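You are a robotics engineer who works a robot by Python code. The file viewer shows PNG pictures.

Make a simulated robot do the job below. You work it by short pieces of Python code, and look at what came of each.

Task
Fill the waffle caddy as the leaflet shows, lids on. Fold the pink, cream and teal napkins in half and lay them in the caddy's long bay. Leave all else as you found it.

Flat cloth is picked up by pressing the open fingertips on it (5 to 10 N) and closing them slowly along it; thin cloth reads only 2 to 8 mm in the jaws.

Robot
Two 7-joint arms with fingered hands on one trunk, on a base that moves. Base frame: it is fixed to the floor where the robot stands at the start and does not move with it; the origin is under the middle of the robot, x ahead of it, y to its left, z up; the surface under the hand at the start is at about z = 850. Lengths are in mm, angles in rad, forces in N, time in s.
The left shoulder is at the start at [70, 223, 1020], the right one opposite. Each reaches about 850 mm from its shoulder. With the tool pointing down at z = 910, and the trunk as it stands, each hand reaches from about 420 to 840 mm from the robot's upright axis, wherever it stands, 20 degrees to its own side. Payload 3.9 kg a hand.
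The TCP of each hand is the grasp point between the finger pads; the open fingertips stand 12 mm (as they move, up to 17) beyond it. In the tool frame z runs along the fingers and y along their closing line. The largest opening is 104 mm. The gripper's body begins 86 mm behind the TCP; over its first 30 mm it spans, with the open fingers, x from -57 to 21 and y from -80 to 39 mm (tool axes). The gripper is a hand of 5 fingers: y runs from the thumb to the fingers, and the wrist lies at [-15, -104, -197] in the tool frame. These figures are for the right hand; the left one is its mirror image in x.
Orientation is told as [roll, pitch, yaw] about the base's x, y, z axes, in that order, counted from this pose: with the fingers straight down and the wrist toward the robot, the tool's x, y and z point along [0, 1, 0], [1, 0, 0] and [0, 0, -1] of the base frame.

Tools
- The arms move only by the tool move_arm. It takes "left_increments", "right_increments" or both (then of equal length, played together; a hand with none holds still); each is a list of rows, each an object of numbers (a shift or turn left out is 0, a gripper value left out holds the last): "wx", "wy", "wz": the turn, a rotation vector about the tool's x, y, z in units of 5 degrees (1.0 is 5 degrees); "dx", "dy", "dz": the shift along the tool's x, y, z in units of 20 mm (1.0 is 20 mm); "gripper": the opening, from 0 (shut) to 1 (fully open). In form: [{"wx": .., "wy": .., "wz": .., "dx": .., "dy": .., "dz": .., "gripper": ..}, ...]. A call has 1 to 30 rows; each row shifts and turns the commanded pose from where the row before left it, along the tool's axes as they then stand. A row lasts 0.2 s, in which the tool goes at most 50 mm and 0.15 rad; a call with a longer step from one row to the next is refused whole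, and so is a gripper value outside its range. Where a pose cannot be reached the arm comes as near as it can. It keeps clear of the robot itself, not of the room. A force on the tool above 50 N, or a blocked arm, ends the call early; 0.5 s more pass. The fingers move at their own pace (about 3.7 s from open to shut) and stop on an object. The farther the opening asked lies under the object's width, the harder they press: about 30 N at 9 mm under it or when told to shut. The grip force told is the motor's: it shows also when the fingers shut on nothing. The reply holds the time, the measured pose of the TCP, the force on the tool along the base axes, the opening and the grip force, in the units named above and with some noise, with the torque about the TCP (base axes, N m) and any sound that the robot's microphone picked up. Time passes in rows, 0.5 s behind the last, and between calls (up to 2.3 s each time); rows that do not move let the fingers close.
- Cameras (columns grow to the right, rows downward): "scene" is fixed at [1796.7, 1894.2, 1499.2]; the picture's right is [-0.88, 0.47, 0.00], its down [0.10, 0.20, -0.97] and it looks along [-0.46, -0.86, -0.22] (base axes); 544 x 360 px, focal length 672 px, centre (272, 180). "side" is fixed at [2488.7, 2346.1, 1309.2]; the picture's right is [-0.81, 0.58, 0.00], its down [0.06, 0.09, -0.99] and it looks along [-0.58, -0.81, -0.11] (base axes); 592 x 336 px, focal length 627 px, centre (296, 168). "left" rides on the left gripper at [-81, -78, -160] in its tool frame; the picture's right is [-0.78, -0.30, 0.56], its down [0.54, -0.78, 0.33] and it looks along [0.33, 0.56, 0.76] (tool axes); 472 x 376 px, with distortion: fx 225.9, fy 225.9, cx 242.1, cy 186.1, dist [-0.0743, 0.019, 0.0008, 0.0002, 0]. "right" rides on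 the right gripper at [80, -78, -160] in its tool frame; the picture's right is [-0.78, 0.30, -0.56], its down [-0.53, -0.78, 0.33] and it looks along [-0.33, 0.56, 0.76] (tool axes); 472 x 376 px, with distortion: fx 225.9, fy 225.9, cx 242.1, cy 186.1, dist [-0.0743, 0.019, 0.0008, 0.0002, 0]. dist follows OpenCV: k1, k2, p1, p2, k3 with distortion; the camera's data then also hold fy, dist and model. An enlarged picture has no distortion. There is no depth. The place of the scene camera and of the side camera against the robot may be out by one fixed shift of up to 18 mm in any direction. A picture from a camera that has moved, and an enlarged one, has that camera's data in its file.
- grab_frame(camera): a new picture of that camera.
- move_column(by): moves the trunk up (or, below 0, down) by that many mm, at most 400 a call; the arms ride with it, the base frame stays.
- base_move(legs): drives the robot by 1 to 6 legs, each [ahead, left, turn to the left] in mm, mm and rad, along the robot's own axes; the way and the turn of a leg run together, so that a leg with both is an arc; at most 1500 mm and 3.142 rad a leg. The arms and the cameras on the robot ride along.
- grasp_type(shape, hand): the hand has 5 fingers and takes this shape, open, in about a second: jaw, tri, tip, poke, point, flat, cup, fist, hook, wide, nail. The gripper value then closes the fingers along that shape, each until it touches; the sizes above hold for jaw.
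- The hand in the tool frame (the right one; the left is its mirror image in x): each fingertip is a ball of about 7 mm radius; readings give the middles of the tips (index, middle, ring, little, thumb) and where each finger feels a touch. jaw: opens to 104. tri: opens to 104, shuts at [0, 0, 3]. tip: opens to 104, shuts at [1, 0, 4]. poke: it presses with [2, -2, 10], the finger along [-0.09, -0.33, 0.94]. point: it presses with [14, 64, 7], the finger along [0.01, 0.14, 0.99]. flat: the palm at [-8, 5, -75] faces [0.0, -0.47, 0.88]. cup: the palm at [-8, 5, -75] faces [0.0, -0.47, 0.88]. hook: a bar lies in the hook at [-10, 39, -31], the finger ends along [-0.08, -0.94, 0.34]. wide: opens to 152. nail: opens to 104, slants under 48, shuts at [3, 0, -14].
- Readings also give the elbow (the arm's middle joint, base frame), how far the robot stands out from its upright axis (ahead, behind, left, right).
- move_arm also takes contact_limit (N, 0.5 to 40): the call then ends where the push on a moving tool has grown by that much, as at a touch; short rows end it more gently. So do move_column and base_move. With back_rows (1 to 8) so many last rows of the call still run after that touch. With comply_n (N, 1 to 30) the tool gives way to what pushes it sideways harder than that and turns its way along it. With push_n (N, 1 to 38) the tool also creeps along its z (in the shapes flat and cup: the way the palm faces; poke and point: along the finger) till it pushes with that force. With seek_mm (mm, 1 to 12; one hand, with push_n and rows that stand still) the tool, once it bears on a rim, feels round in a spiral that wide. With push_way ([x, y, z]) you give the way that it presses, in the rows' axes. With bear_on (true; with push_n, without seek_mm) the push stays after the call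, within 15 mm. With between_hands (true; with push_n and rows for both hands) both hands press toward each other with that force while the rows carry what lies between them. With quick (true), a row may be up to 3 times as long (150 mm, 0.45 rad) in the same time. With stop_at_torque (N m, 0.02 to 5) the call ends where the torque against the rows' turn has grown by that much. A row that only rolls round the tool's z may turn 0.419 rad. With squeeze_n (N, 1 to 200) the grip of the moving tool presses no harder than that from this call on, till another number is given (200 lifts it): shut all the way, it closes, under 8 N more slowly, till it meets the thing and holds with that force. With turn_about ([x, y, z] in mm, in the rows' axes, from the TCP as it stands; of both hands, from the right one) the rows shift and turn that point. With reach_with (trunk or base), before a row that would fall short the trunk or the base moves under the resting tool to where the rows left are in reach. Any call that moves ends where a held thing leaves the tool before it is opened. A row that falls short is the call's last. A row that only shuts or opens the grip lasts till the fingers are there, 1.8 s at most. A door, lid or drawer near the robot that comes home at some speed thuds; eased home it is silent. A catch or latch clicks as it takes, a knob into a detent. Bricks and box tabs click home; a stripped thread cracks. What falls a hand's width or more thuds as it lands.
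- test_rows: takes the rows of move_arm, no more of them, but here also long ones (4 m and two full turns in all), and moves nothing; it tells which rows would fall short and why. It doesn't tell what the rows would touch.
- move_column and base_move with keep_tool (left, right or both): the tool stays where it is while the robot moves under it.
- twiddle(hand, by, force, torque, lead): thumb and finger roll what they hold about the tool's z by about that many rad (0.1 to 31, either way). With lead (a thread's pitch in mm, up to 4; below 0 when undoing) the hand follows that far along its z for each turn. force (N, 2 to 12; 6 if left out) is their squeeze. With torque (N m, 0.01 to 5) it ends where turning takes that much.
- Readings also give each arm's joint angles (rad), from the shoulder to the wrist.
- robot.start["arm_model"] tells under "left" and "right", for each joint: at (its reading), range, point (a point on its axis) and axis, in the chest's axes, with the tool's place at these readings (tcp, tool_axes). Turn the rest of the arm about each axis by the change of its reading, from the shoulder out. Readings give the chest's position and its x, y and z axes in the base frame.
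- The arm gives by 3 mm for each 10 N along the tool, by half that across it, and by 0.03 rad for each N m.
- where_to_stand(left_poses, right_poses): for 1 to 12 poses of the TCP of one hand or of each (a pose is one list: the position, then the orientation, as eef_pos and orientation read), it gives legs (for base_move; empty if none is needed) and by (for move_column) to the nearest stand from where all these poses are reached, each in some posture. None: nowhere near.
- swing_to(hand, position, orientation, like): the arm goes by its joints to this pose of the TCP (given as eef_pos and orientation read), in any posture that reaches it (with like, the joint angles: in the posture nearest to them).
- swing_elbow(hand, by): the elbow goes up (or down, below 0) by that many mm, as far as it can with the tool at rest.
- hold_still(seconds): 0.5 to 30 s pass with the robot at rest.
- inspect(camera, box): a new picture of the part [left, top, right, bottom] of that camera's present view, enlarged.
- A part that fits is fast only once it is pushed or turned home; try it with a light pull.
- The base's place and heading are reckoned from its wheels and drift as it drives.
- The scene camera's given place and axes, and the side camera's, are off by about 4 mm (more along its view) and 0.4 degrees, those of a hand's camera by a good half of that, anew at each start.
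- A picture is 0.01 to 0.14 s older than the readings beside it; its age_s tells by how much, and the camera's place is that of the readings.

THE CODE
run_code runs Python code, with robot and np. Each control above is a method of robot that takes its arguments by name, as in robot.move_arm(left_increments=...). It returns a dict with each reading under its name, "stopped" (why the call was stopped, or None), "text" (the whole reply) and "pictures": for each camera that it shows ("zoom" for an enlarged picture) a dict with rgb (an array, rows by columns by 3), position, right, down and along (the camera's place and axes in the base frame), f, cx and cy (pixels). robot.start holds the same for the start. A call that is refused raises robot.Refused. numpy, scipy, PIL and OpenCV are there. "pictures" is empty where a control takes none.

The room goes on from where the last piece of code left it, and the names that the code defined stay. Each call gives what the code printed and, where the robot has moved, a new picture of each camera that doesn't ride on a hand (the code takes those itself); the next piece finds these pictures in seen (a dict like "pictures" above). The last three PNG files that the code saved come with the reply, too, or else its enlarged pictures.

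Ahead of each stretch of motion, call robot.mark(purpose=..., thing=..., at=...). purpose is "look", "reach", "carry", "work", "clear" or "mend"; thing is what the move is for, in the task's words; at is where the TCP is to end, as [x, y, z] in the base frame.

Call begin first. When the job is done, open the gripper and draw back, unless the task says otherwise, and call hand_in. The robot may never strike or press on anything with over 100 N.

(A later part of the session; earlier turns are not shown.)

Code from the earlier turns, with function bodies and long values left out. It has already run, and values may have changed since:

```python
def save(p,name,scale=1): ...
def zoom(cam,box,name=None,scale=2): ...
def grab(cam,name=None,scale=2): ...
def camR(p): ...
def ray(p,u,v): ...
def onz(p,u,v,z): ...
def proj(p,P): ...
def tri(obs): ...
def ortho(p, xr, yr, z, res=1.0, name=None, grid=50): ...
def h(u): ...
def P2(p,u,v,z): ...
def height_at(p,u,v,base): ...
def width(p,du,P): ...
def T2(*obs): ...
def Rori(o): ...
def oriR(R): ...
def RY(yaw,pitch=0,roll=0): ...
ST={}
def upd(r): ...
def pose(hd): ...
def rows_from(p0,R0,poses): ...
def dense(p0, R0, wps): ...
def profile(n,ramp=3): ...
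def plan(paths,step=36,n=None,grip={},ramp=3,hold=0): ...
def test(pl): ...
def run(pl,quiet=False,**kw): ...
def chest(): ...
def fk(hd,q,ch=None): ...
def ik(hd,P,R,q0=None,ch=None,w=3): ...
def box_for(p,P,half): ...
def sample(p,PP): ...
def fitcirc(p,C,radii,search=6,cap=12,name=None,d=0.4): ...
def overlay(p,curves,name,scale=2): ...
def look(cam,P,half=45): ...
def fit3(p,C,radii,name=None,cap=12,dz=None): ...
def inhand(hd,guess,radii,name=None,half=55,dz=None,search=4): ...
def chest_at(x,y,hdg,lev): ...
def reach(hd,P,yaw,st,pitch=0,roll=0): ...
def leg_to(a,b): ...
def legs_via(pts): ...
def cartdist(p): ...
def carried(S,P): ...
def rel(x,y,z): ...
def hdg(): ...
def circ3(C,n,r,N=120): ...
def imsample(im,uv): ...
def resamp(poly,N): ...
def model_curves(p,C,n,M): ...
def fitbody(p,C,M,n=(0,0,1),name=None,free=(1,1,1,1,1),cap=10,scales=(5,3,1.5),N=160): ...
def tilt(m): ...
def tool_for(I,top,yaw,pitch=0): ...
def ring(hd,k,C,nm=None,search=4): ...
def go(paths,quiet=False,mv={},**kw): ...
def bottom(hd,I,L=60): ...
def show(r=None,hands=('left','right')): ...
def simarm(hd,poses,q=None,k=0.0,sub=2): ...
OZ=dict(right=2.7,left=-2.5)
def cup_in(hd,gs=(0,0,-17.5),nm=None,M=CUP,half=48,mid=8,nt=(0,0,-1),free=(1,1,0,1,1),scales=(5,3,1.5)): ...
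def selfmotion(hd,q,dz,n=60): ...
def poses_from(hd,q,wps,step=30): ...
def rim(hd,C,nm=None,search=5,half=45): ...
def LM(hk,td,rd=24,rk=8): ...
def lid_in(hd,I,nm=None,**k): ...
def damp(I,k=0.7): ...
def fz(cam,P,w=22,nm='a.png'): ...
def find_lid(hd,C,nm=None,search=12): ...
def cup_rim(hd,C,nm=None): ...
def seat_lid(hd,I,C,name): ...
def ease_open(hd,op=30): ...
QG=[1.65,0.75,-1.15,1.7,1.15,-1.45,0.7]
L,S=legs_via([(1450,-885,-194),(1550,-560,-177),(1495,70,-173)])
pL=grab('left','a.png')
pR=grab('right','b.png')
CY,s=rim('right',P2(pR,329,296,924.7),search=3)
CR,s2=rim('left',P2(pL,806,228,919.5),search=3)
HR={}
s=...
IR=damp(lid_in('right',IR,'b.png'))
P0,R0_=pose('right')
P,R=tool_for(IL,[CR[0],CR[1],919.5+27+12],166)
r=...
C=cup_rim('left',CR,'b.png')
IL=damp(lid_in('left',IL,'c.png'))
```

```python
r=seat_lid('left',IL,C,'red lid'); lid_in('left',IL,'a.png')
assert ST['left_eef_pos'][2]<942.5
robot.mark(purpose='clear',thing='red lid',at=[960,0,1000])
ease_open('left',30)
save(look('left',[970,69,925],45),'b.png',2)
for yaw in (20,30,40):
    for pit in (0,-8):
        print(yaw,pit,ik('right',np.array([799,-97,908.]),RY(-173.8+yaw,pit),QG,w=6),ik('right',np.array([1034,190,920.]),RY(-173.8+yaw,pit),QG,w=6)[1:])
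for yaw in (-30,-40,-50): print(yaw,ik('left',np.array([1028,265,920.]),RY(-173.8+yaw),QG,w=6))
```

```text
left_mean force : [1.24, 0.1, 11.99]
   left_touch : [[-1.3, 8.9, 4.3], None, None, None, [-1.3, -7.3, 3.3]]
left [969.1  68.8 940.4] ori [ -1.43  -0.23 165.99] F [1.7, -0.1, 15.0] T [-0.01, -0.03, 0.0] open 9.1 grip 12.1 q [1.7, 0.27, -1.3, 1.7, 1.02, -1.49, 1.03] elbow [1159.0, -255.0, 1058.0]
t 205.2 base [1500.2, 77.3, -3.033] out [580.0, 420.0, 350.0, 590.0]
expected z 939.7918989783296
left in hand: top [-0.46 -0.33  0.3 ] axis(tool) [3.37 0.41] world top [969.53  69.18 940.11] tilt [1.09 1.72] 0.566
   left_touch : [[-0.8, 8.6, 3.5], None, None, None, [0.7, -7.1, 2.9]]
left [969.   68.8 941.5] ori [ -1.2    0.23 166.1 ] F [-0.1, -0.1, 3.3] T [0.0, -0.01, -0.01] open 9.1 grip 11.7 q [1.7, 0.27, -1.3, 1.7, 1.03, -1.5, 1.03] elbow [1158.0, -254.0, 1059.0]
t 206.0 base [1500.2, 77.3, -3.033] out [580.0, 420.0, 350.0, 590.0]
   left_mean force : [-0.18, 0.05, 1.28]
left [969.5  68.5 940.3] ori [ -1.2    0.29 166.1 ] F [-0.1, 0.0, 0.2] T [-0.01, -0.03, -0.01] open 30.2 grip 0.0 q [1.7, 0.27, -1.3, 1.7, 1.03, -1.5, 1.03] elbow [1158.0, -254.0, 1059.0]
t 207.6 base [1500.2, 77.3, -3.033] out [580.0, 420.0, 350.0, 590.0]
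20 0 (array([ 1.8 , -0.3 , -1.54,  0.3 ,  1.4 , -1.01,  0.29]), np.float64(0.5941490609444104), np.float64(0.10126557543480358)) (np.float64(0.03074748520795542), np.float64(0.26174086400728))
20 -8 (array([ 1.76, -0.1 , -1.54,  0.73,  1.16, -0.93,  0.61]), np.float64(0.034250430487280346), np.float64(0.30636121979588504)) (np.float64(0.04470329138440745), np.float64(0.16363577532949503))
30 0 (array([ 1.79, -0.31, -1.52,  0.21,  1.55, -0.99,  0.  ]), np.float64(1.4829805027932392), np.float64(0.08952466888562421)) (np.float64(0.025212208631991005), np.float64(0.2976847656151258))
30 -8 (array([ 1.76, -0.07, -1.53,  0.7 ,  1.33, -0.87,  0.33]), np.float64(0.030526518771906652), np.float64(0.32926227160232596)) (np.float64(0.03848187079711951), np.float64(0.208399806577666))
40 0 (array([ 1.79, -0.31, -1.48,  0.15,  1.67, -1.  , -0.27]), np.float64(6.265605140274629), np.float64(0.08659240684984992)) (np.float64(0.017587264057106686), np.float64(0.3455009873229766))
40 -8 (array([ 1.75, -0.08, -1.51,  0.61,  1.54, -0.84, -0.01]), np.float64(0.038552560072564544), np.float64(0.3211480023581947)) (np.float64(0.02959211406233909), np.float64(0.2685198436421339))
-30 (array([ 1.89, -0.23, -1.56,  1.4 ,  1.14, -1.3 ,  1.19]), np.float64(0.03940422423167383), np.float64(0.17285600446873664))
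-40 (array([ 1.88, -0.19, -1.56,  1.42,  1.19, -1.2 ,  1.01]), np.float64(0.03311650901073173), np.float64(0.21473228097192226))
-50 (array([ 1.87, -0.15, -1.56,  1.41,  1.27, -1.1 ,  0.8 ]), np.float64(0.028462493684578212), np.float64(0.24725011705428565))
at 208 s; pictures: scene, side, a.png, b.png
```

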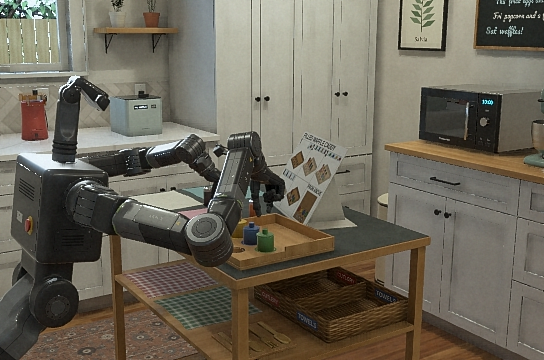

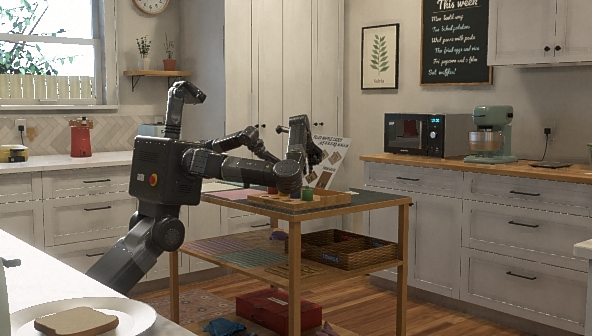

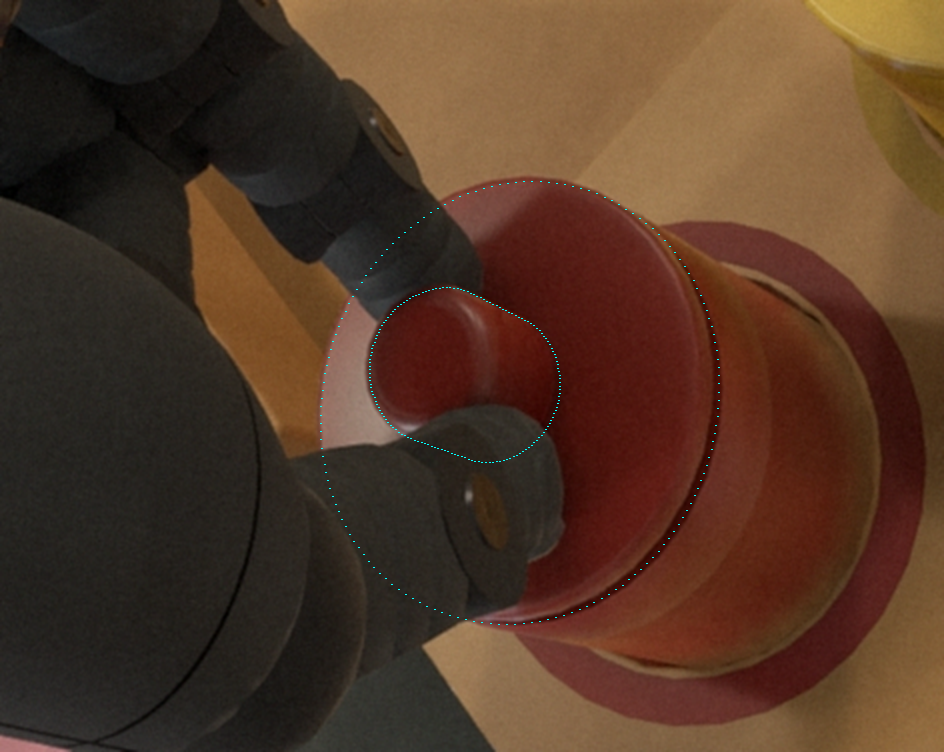

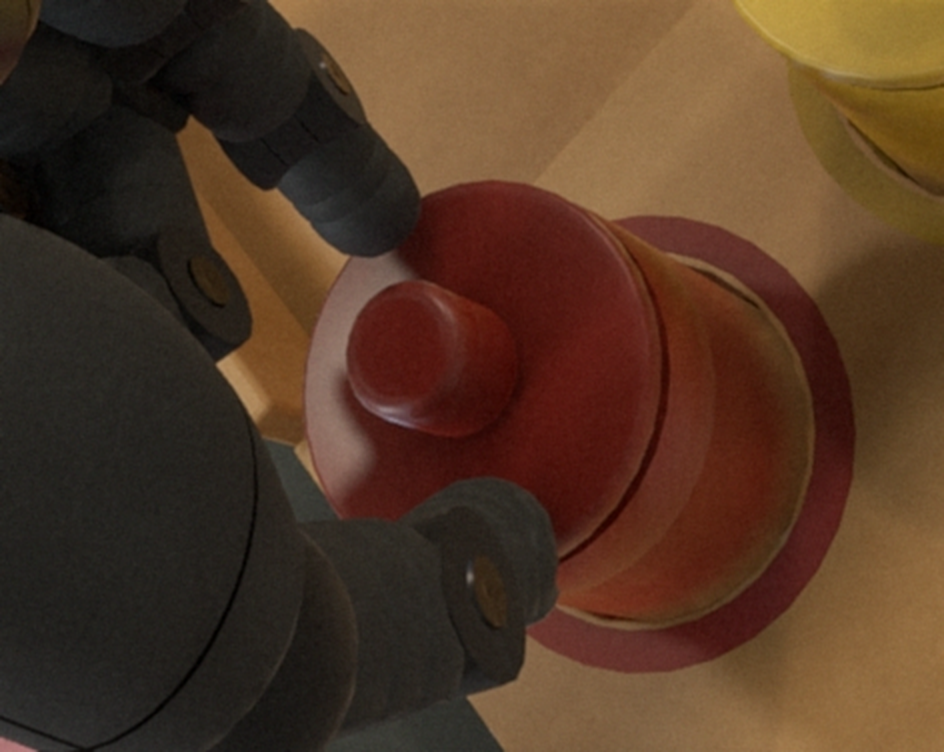

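```python
P0,R0_=pose('left')
r=go({'left':[(P0+[0,0,35],R0_),(P0+[-25,-110,60],RY(172))]},step=30,quiet=True)
robot.mark(purpose='reach',thing='black shaker',at=[866,-343,907])
r=upd(robot.grasp_type(shape='tri',hand='left'))
wl=[([875,-290,990],RY(180)),([866,-343,955],RY(183))]
wr=[([975,500,1005],RY(-160))]
pl=plan({'left':wl,'right':wr},step=36); print([(q.round(2).tolist(),p[3].round().tolist()) for q,p in simarm('right',plan.last['right'])[-1:]])
wr=[([930,470,1000],RY(-165))]
pl=plan({'left':wl,'right':wr},step=36); print([(q.round(2).tolist(),p[3].round().tolist()) for q,p in simarm('right',plan.last['right'])[-1:]])
wr=[([1010,480,1040],RY(-165))]
pl=plan({'left':wl,'right':wr},step=36); print([(q.round(2).tolist(),p[3].round().tolist()) for q,p in simarm('right',plan.last['right'])[-1:]])
fz('scene',[960,160,922],48,'a.png')
```

```text
[([1.29, 1.42, -0.61, 1.64, 1.57, -1.46, -0.06], [1324.0, 604.0, 1050.0])]
[([1.37, 1.24, -0.66, 1.58, 1.39, -1.5, 0.08], [1273.0, 583.0, 1035.0])]
[([1.36, 1.46, -0.58, 1.78, 1.57, -1.55, 0.15], [1337.0, 608.0, 1060.0])]
at 210 s; pictures: scene, side, a.png
```

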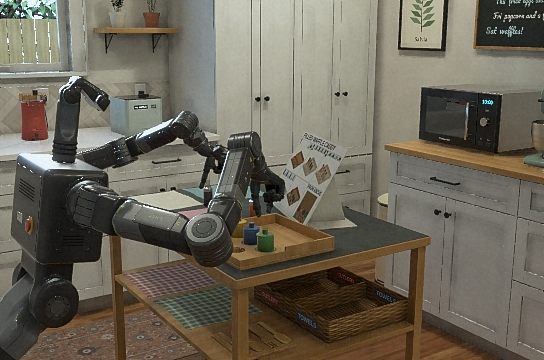

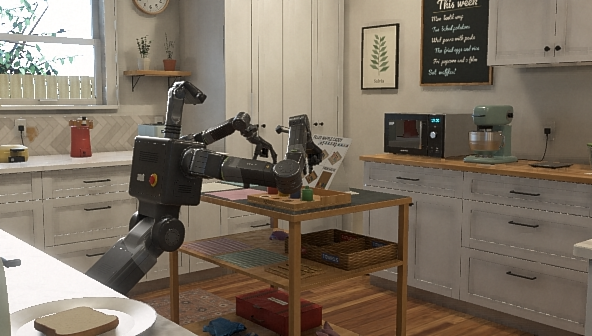

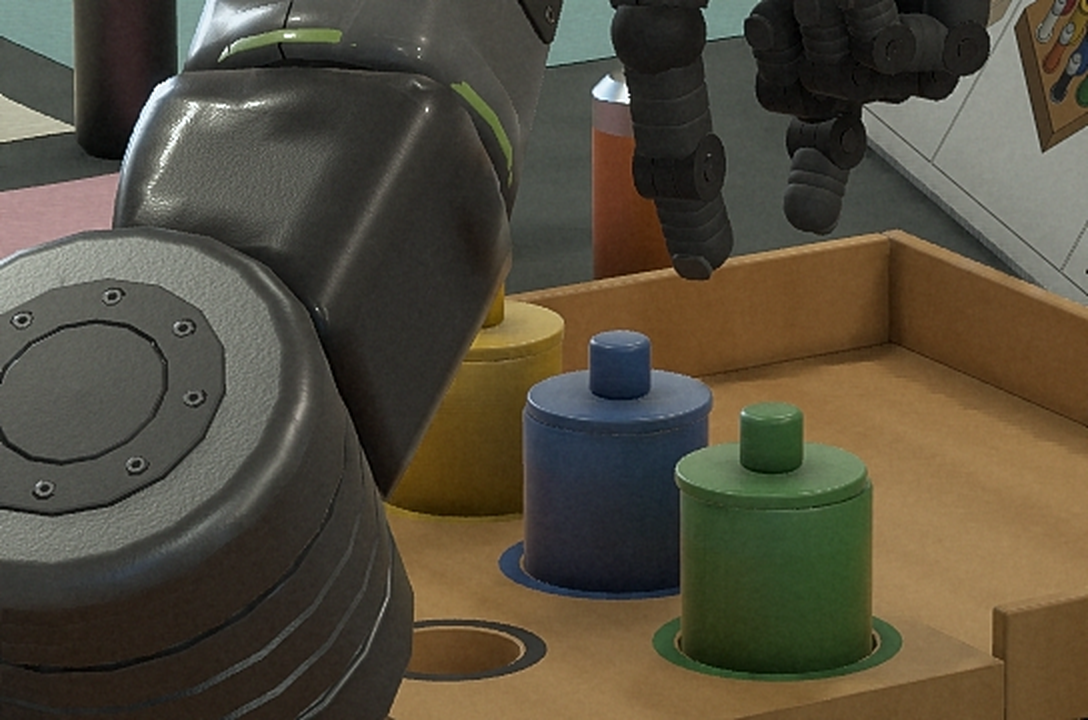

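```python
wr=[([925,490,1000],RY(-162))]
r=go({'left':wl,'right':wr},step=36,grip={'left':62})
SHK=[[(0,10.7),(-6,17),(-70,17),(-72,15.5)],[(0,10.7)]]
def find_shaker(hd,C,nm=None,search=12):
    zt=922+OZ[hd]; z=look(hd,[C[0],C[1],895],55); c,s=fitcirc(z,[C[0],C[1],zt],[10.7],search=search,cap=40)
    c2,m,s2=fitbody(z,c,SHK,name=nm,free=(1,1,0,0,0),scales=(4,2.5,1.2)); c3,m3,s3=fitbody(z,c2,SHK,scales=(2.5,1.2)); print(hd,'shaker',c,c2,s2,c3,tilt(m3),s3); return c2
K=find_shaker('left',[866,-343],'a.png')
```

```text
left [ 866.5 -343.5  954. ] ori [  -0.4     0.11 -176.87] F [-0.1, 0.1, 0.2] T [-0.02, -0.03, 0.0] open 61.6 grip 0.0 q [1.66, 0.81, -1.14, 1.19, 1.21, -1.29, 0.28] elbow [1257.0, -401.0, 1055.0]
right [ 925.8  489.5 1000.1] ori [   0.      0.   -161.92] F [0.4, 0.0, -0.6] T [-0.03, 0.09, -0.03] open 28.6 grip 0.1 q [1.36, 1.24, -0.63, 1.5, 1.42, -1.51, -0.04] elbow [1273.0, 582.0, 1035.0]
t 213.4 base [1500.2, 77.3, -3.033] out [740.0, 420.0, 520.0, 600.0]
left shaker [ 858.53 -336.19  919.5 ] [ 858.83 -338.26  919.5 ] 0.464 [ 861.63 -336.57  924.5 ] [ 1.12 -0.08] 0.485
at 213 s; pictures: scene, side, a.png
```

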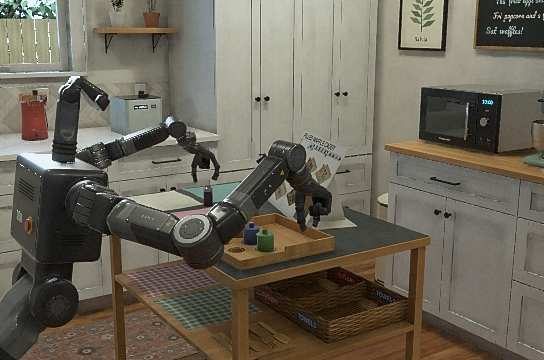

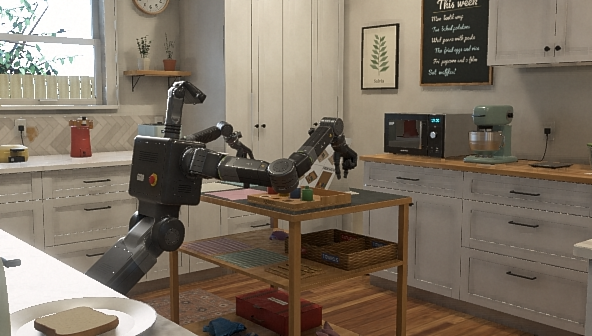

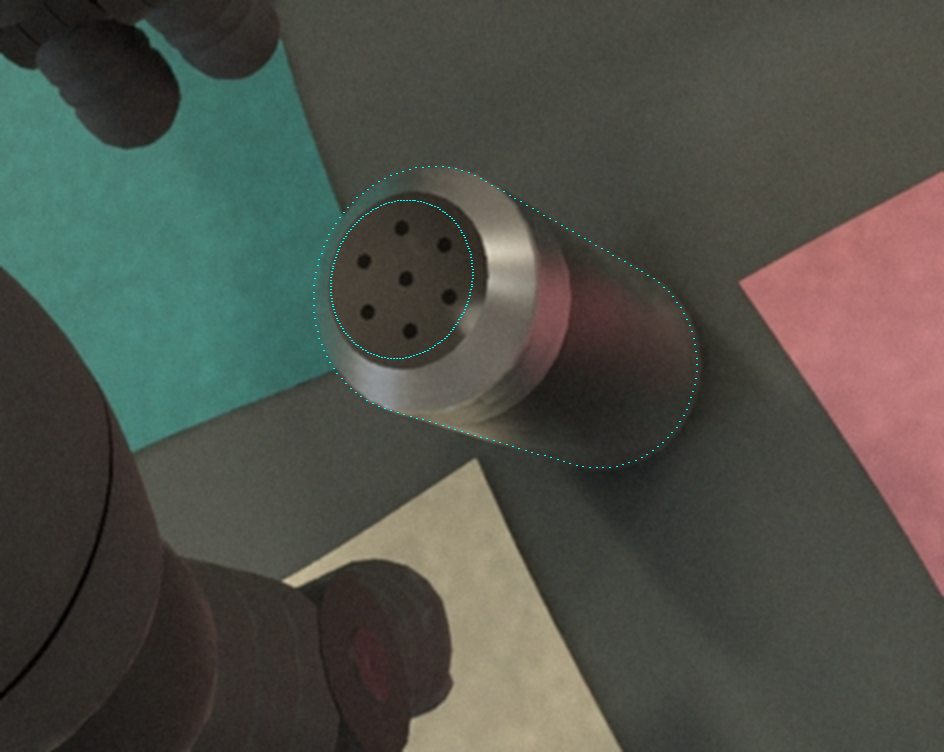

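```python
z=look('left',[859,-338,895],55); best=[]
for hc in (4,5,6):
    for H in (70,72,74):
        M=[[(0,11.9),(-hc,17),(-H+2,17),(-H,15.5)],[(0,11.9)]]; c,m,s=fitbody(z,[858.9,-337.8,919.5],M,free=(1,1,1,0,0),scales=(2.5,1.2)); best.append((s,hc,H,c,M))
best.sort(key=lambda t:-t[0])
for b_ in best[:4]: print(b_[:4])
SHK=best[0][4]; print(fitbody(z,best[0][3],SHK,free=(1,1,0,1,1),scales=(2.5,1.2),name='a.png'))
```

```text
(np.float64(0.731), 5, 72, array([ 859.16, -337.81,  918.95]))
(np.float64(0.731), 6, 70, array([ 860.11, -336.91,  921.3 ]))
(np.float64(0.73), 5, 70, array([ 859.9 , -337.02,  920.61]))
(np.float64(0.727), 6, 72, array([ 859.39, -337.64,  919.7 ]))
(array([ 859.16, -337.76,  918.95]), array([-0.,  0.,  1.]), np.float64(0.733))
at 213 s; pictures: a.png
```

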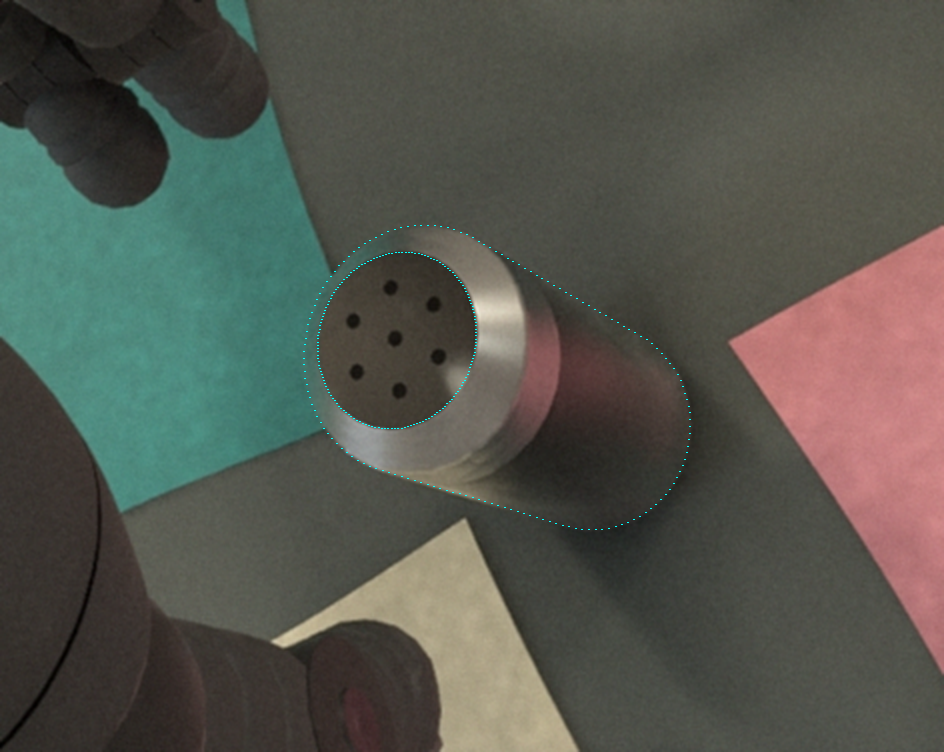

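```python
def grip_shaker(K,yaw,nm='a.png'):
    R=RY(yaw); P=np.array([K[0],K[1],0])-R@[2.5,0,0]; P[2]=906
    r=go({'left':[(P+[0,0,28],R),(P,R)]},step=16,grip={'left':52},quiet=True)
    r=upd(robot.move_arm(left_increments=[dict(gripper=0.12)],squeeze_n=12)); show(r,['left']); print(ST['left_fingertips'])
    return shk_in(((2.5,0,-13.3),(0,0,-1)),nm)
def shk_in(I,nm=None): return cup_in('left',I[0],nm,M=SHK,half=48,mid=14,nt=I[1],scales=(4,2.5,1.2))
IL=grip_shaker([859.2,-337.8],183)
```

```text
left_mean force : [-0.1, 0.03, 0.27]
   left_touch : [[-6.5, 15.5, 4.5], [7.2, 15.7, 4.4], None, None, [0.6, -17.2, 3.0]]
left [ 858.3 -335.7  906.2] ori [   0.11   -0.11 -176.99] F [-0.3, -0.1, 0.1] T [0.0, 0.01, 0.0] open 25.2 grip 11.6 q [1.57, 0.8, -1.15, 1.21, 1.16, -1.2, 0.31] elbow [1256.0, -399.0, 1033.0]
t 216.5 base [1500.2, 77.3, -3.033] out [740.0, 420.0, 520.0, 590.0]
[[-9.0, 18.5, 5.1], [8.2, 18.9, 3.7], [25.1, -7.3, -60.3], [36.5, -7.4, -66.5], [-0.2, -22.9, 3.2]]
left in hand: top [  1.62   0.32 -13.3 ] axis(tool) [ 0.32 -0.76] world top [ 858.09 -337.31  919.5 ] tilt [-0.67  0.4 ] 0.72
at 217 s; pictures: scene, side, a.png
```

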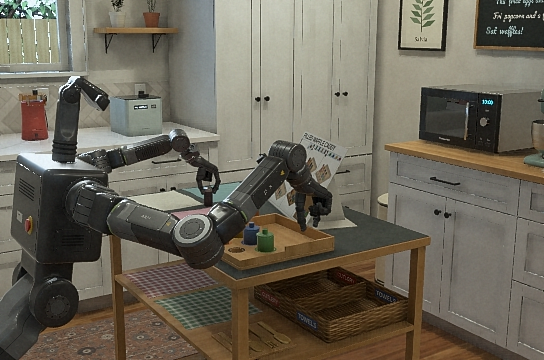

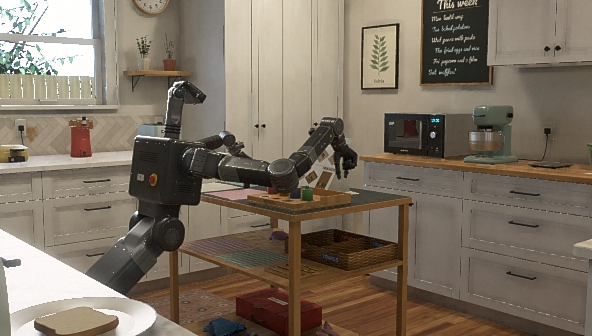

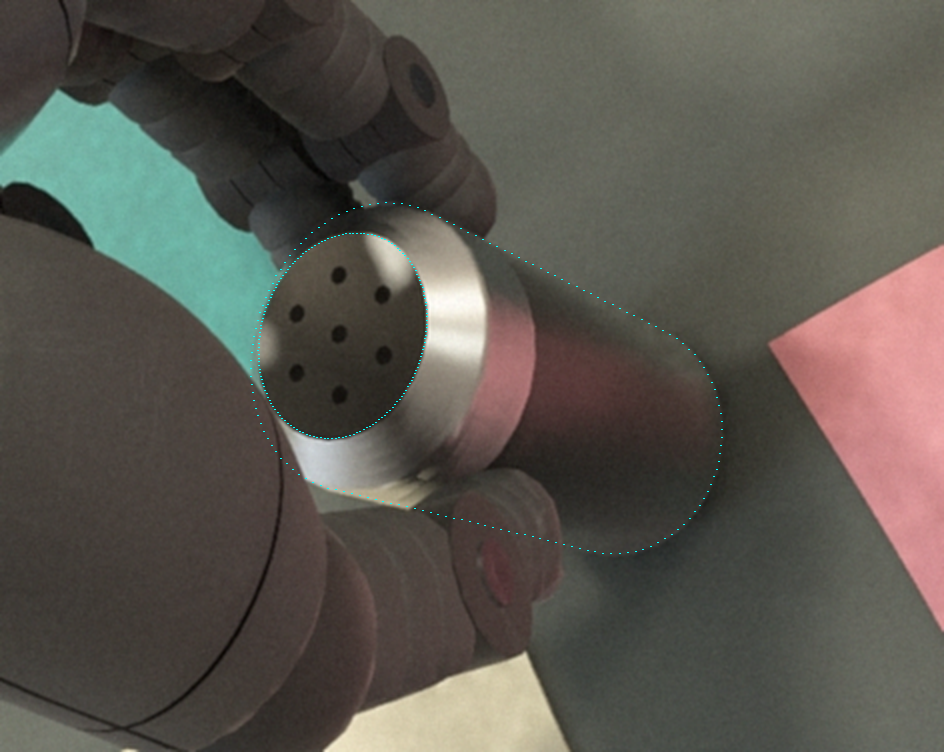

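```python
def carry_shaker(I,k,yaw,via):
    H=HR[k]+[0,-2,0]; robot.mark(purpose='carry',thing=k+' shaker',at=[round(H[0]),round(H[1]),918])
    P0,R0_=pose('left'); P,R=tool_for(I,[H[0],H[1],879.5+72+20],yaw)
    r=go({'left':[(P0+[0,0,45],R0_)]+via+[(P+[3,-20,22],R),(P,R)]},step=38)
    c,s=ring('left',k,[H[0],H[1],879.5],'a.png',search=4); print(k,c,s,fit3(look('left',c,40),c,[24.6]))
    I=shk_in(I,'b.png'); print(bottom('left',I,72)); return I,c
IL,C=carry_shaker(IL,'black',140,[([930,-270,990],RY(178)),([1040,20,1000],RY(158))])
```

```text
left_touch : [[-7.8, 15.7, 3.8], [7.3, 15.0, 4.3], None, None, [-0.8, -16.7, 3.0]]
left [1031.1  266.2  956.7] ori [ -0.29  -0.4  139.97] F [-0.1, -0.2, -0.7] T [0.02, -0.03, -0.02] open 24.7 grip 11.8 q [1.94, -0.16, -1.5, 1.42, 1.3, -1.18, 0.87] elbow [1152.0, -116.0, 1131.0]
t 221.5 base [1500.2, 77.3, -3.033] out [570.0, 420.0, 280.0, 600.0]
black [1025.98  264.77  879.5 ] 0.71 (array([1025.34,  264.79,  877.98]), np.float64(0.697))
left in hand: top [  1.29   0.69 -13.3 ] axis(tool) [ 0.36 -1.31] world top [1029.77  265.54  969.99] tilt [-0.65  0.64] 0.727
(array([1030.58,  264.74,  898.  ]), array([-0.65,  0.64]))
at 221 s; pictures: scene, side, a.png, b.png
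```

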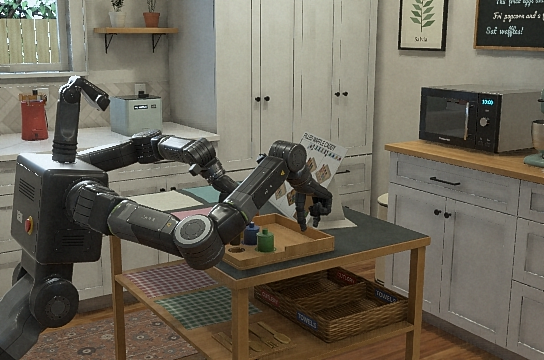

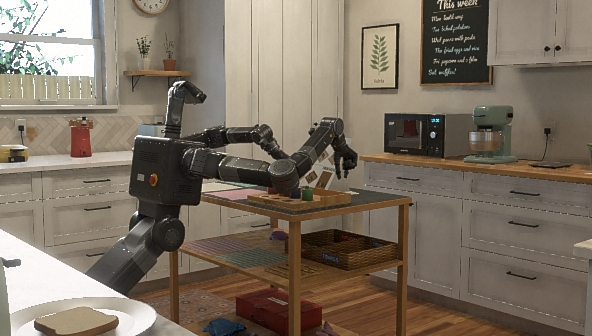

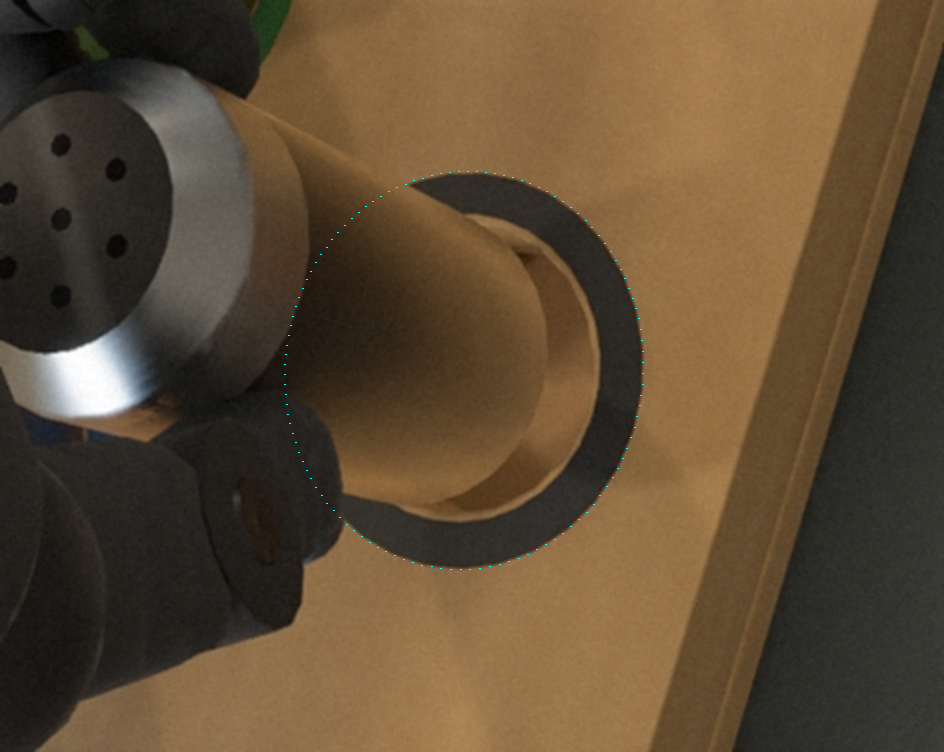

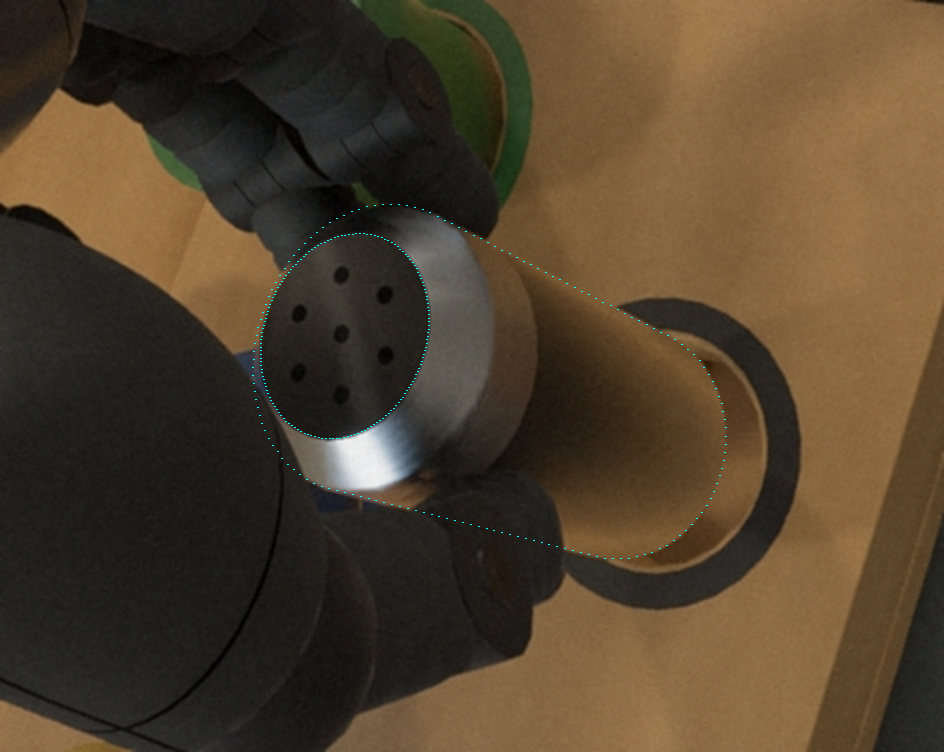

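```python
def insert_shaker(I,C,yaw):
    P,R=tool_for(I,[C[0],C[1],879.5+72+9],yaw)
    r=go({'left':[(P,R),(P+[0,0,-33],R)]},step=4.5,ramp=2,mv=dict(contact_limit=4)); print(bottom('left',I,72)); return r
r=insert_shaker(IL,[1025.8,264.8],140)
save(look('left',[1026,265,900],50),'a.png',2)
```

```text
STOPPED: stopped in row 12 (left hand): the force on the tool changed by as much as was asked; the commanded pose now lies on the row's line, as far along as the tool got
   left_touch : [[-7.0, 15.2, 3.5], [6.8, 14.6, 3.7], None, None, [0.4, -18.6, 3.4]]
   stopped in row 12 (left hand) : the force on the tool changed by as much as was asked; the commanded pose now lies on the row's line, as far along as the tool got
left [1026.7  266.4  918.2] ori [ -0.23  -1.43 139.97] F [-0.4, 0.2, 1.2] T [-0.03, -0.05, -0.02] open 25.7 grip 11.7 q [1.87, -0.15, -1.56, 1.45, 1.2, -1.12, 0.91] elbow [1147.0, -119.0, 1108.0]
t 224.5 base [1500.2, 77.3, -3.033] out [570.0, 420.0, 280.0, 600.0]
(array([1025.34,  265.57,  859.51]), array([0.18, 0.02]))
at 225 s; pictures: scene, side, a.png
```

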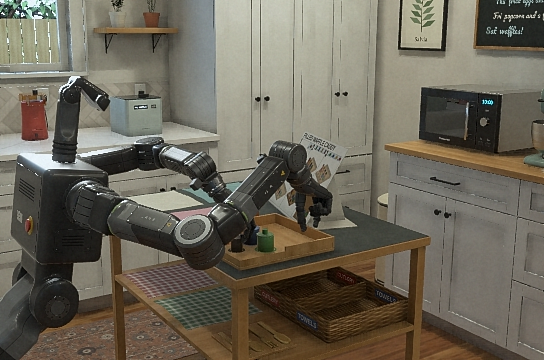

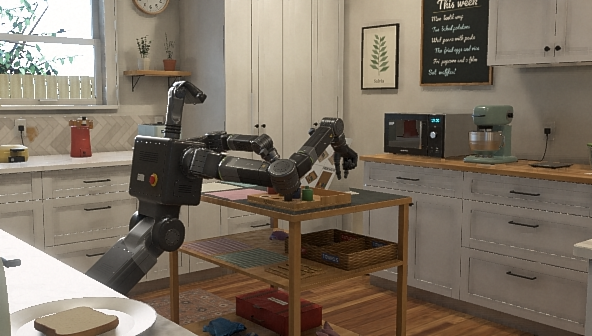

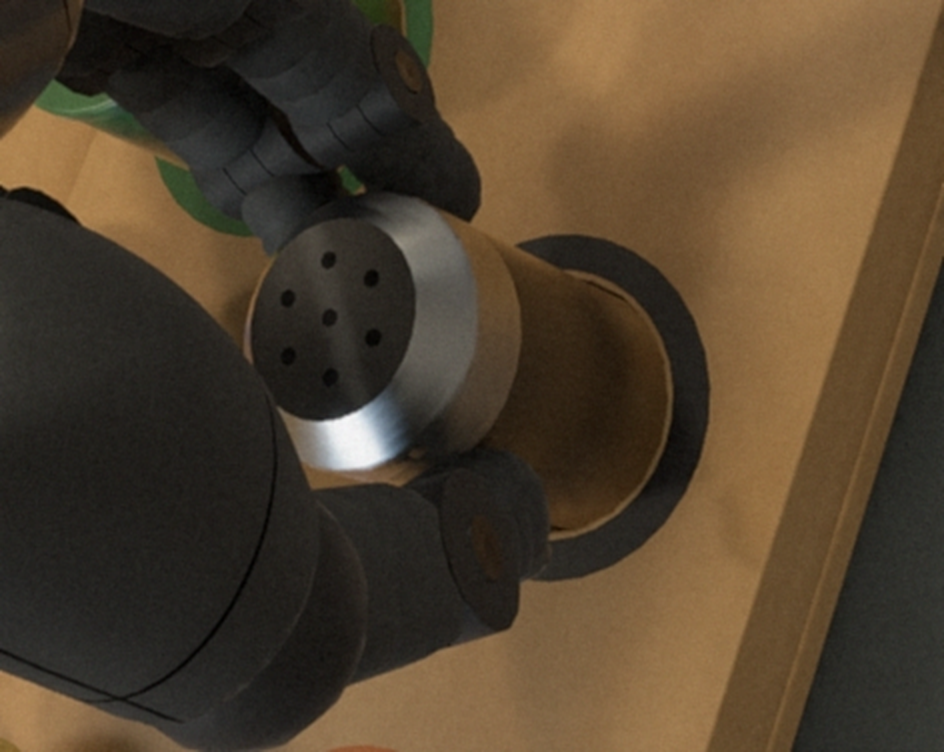

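```python
K=P2(pL,457,262,919.5); print(K)
robot.mark(purpose='clear',thing='black shaker',at=[1025,250,985])
r=upd(robot.move_arm(left_increments=[dict(gripper=43/104)]))
robot.mark(purpose='reach',thing='orange shaker',at=[round(K[0]),round(K[1]),906])
P0,R0_=pose('left')
r=go({'left':[(P0+[0,0,42],R0_),(P0+[-10,-50,72],RY(145)),([830,-50,985],RY(168)),([K[0]+2,K[1],955],RY(170))]},step=38,grip={'left':lambda s:(43 if s<.15 else 60)/104})
K=find_shaker('left',K,'a.png',search=8)
```

```text
[800.65 -88.54 919.5 ]
left [802.4 -88.3 954.7] ori [  0.     0.11 169.88] F [0.0, 0.1, 0.2] T [-0.01, -0.01, 0.0] open 60.1 grip 0.0 q [1.86, 0.32, -1.52, 0.99, 1.36, -1.13, 0.44] elbow [1167.0, -269.0, 1106.0]
t 229.8 base [1500.2, 77.3, -3.033] out [780.0, 420.0, 370.0, 600.0]
left shaker [792.53 -88.49 919.5 ] [791.86 -90.26 919.5 ] 0.788 [792.21 -89.87 920.  ] [0.21 0.42] 0.795
at 230 s; pictures: scene, side, a.png
```

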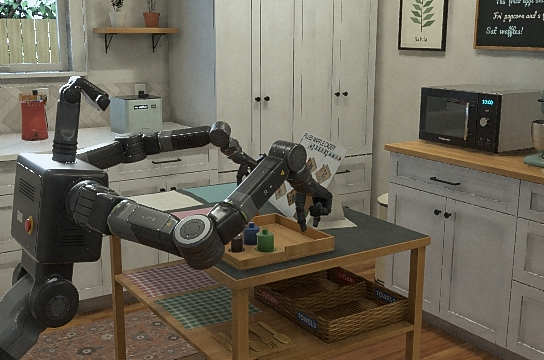

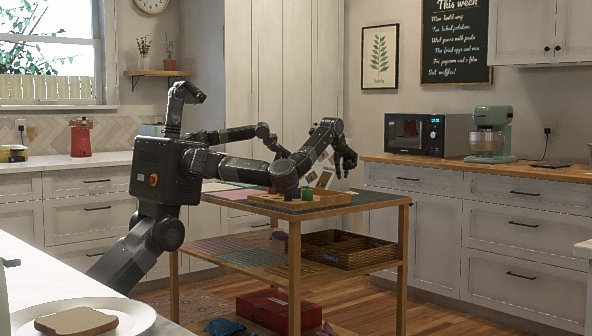

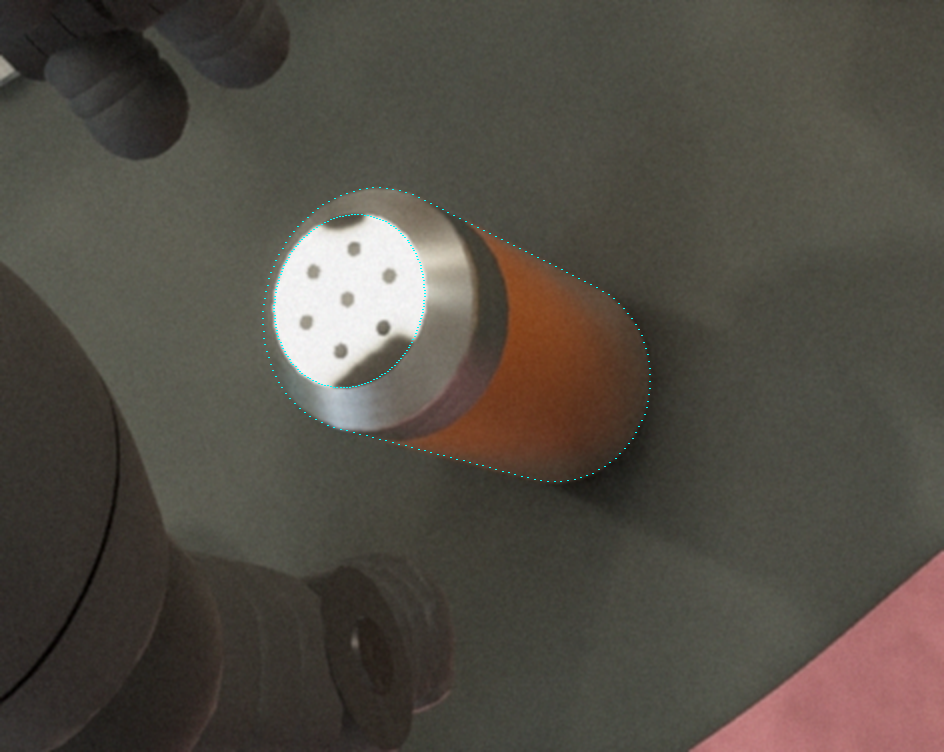

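```python
IL=grip_shaker(K,170,'c.png')
assert abs(IL[0][0]-2)<3 and ST['left_finger_force']>5
HR['orange']=HR['orange']+[-2.5,0,0]; HR['white']=HR['white']+[-2,0,0]
IL,C=carry_shaker(IL,'orange',145,[([900,-75,995],RY(166)),([1030,40,1005],RY(154))])
```

```text
left_mean force : [-0.33, 0.03, 0.26]
   left_touch : [[-7.4, 15.0, 4.5], [8.1, 15.5, 3.1], None, None, [0.1, -16.0, 3.6]]
left [791.9 -88.3 905.5] ori [  0.     0.11 169.88] F [-0.5, 0.1, 0.1] T [0.01, -0.03, -0.01] open 25.5 grip 12.3 q [1.79, 0.3, -1.55, 0.96, 1.34, -1.04, 0.44] elbow [1162.0, -264.0, 1084.0]
t 232.9 base [1500.2, 77.3, -3.033] out [780.0, 420.0, 370.0, 600.0]
[[-8.6, 20.1, 4.3], [9.5, 20.1, 3.6], [24.8, -7.8, -60.5], [35.2, -7.9, -66.3], [0.4, -21.1, 2.9]]
left in hand: top [  2.3   1.2 -13.3] axis(tool) [-0.06 -0.49] world top [790.28 -90.35 918.8 ] tilt [-0.6   0.05] 0.733
   left_touch : [[-7.1, 14.9, 4.2], [7.9, 15.7, 3.7], None, None, [-0.9, -16.8, 2.8]]
left [1033.6  190.6  958.4] ori [  0.    -0.57 145.02] F [-0.1, -0.3, -0.6] T [0.01, -0.04, -0.02] open 25.2 grip 11.9 q [1.96, 0.06, -1.53, 1.66, 1.28, -1.21, 0.99] elbow [1154.0, -186.0, 1142.0]
t 236.9 base [1500.2, 77.3, -3.033] out [570.0, 420.0, 280.0, 600.0]
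orange [1032.44  189.09  879.5 ] 0.61 (array([1031.98,  189.02,  878.32]), np.float64(0.609))
left in hand: top [  1.94   1.33 -13.3 ] axis(tool) [ 0.77 -0.69] world top [1031.51  189.69  971.71] tilt [0.34 0.7 ] 0.715
(array([1031.08,  188.82,  899.72]), array([0.34, 0.7 ]))
at 237 s; pictures: scene, side, c.png, a.png, b.png
```

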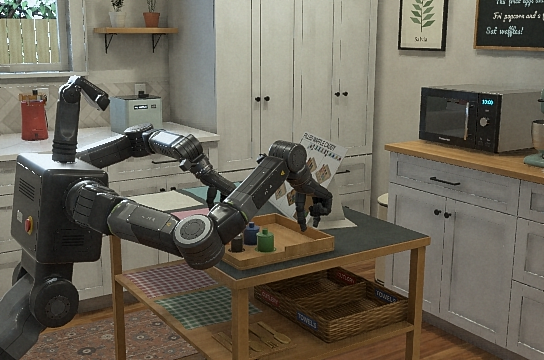

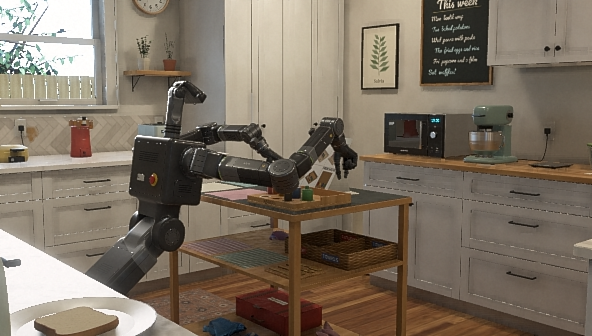

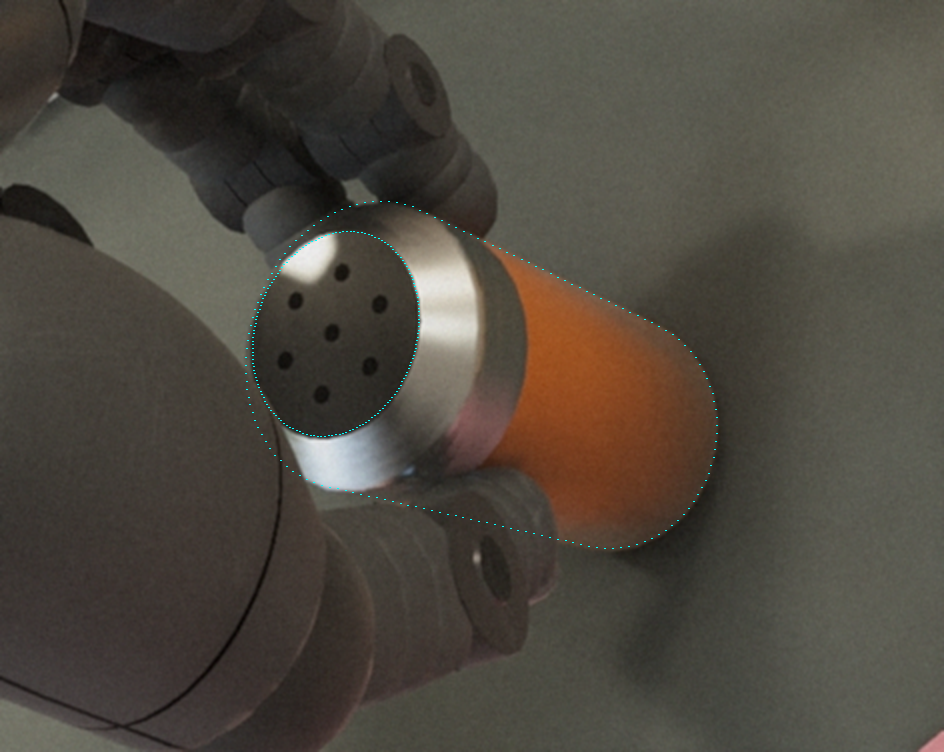

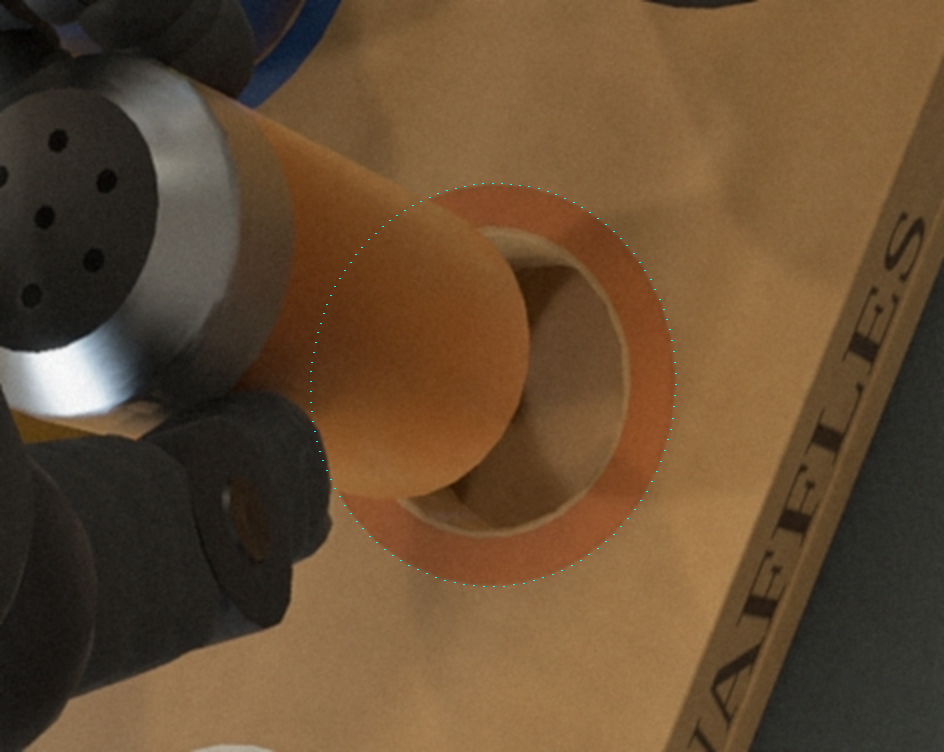

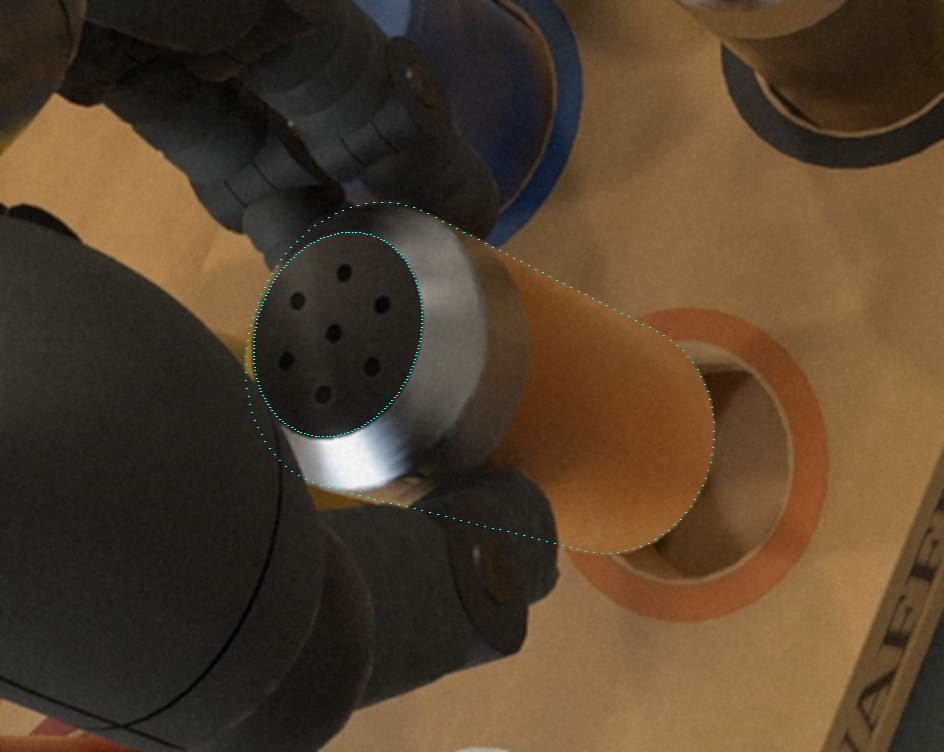

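```python
r=insert_shaker(IL,[1032.3,189.0],145)
assert ST['left_eef_pos'][2]<920.5
K=np.array([816.8,-184.8,919.5])
robot.mark(purpose='clear',thing='orange shaker',at=[1025,170,985])
r=upd(robot.move_arm(left_increments=[dict(gripper=43/104)]))
robot.mark(purpose='reach',thing='white shaker',at=[round(K[0]),round(K[1]),906])
P0,R0_=pose('left')
r=go({'left':[(P0+[0,0,42],R0_),(P0+[-10,-50,72],RY(149)),([850,-140,985],RY(172)),([K[0]+2,K[1],955],RY(175))]},step=38,grip={'left':lambda s:(43 if s<.15 else 60)/104})
K=find_shaker('left',K,'a.png',search=8)
```

```text
STOPPED: stopped in row 12 (left hand): the force on the tool changed by as much as was asked; the commanded pose now lies on the row's line, as far along as the tool got
   left_touch : [[-7.2, 14.9, 4.8], [6.7, 14.6, 4.2], None, None, [-1.0, -17.3, 2.7]]
   stopped in row 12 (left hand) : the force on the tool changed by as much as was asked; the commanded pose now lies on the row's line, as far along as the tool got
left [1033.5  189.6  917.2] ori [ -0.52  -0.63 145.02] F [0.2, -0.1, 1.1] T [0.03, 0.02, -0.01] open 27.0 grip 11.6 q [1.9, 0.07, -1.59, 1.7, 1.2, -1.15, 1.04] elbow [1149.0, -188.0, 1121.0]
t 240.1 base [1500.2, 77.3, -3.033] out [570.0, 420.0, 280.0, 600.0]
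(array([1031.23,  188.28,  858.5 ]), array([0.09, 0.24]))
left [ 820.3 -184.6  952.4] ori [ -0.4    0.   174.98] F [-0.3, 0.2, 0.0] T [-0.03, -0.05, 0.02] open 57.7 grip 0.1 q [1.87, 0.54, -1.54, 1.12, 1.38, -1.12, 0.44] elbow [1199.0, -333.0, 1104.0]
t 245.3 base [1500.2, 77.3, -3.033] out [770.0, 420.0, 440.0, 600.0]
left shaker [ 816.09 -184.12  919.5 ] [ 816.98 -182.43  919.5 ] 0.806 [ 817.13 -182.27  919.77] [0.09 0.24] 0.809
at 245 s; pictures: scene, side, a.png
```

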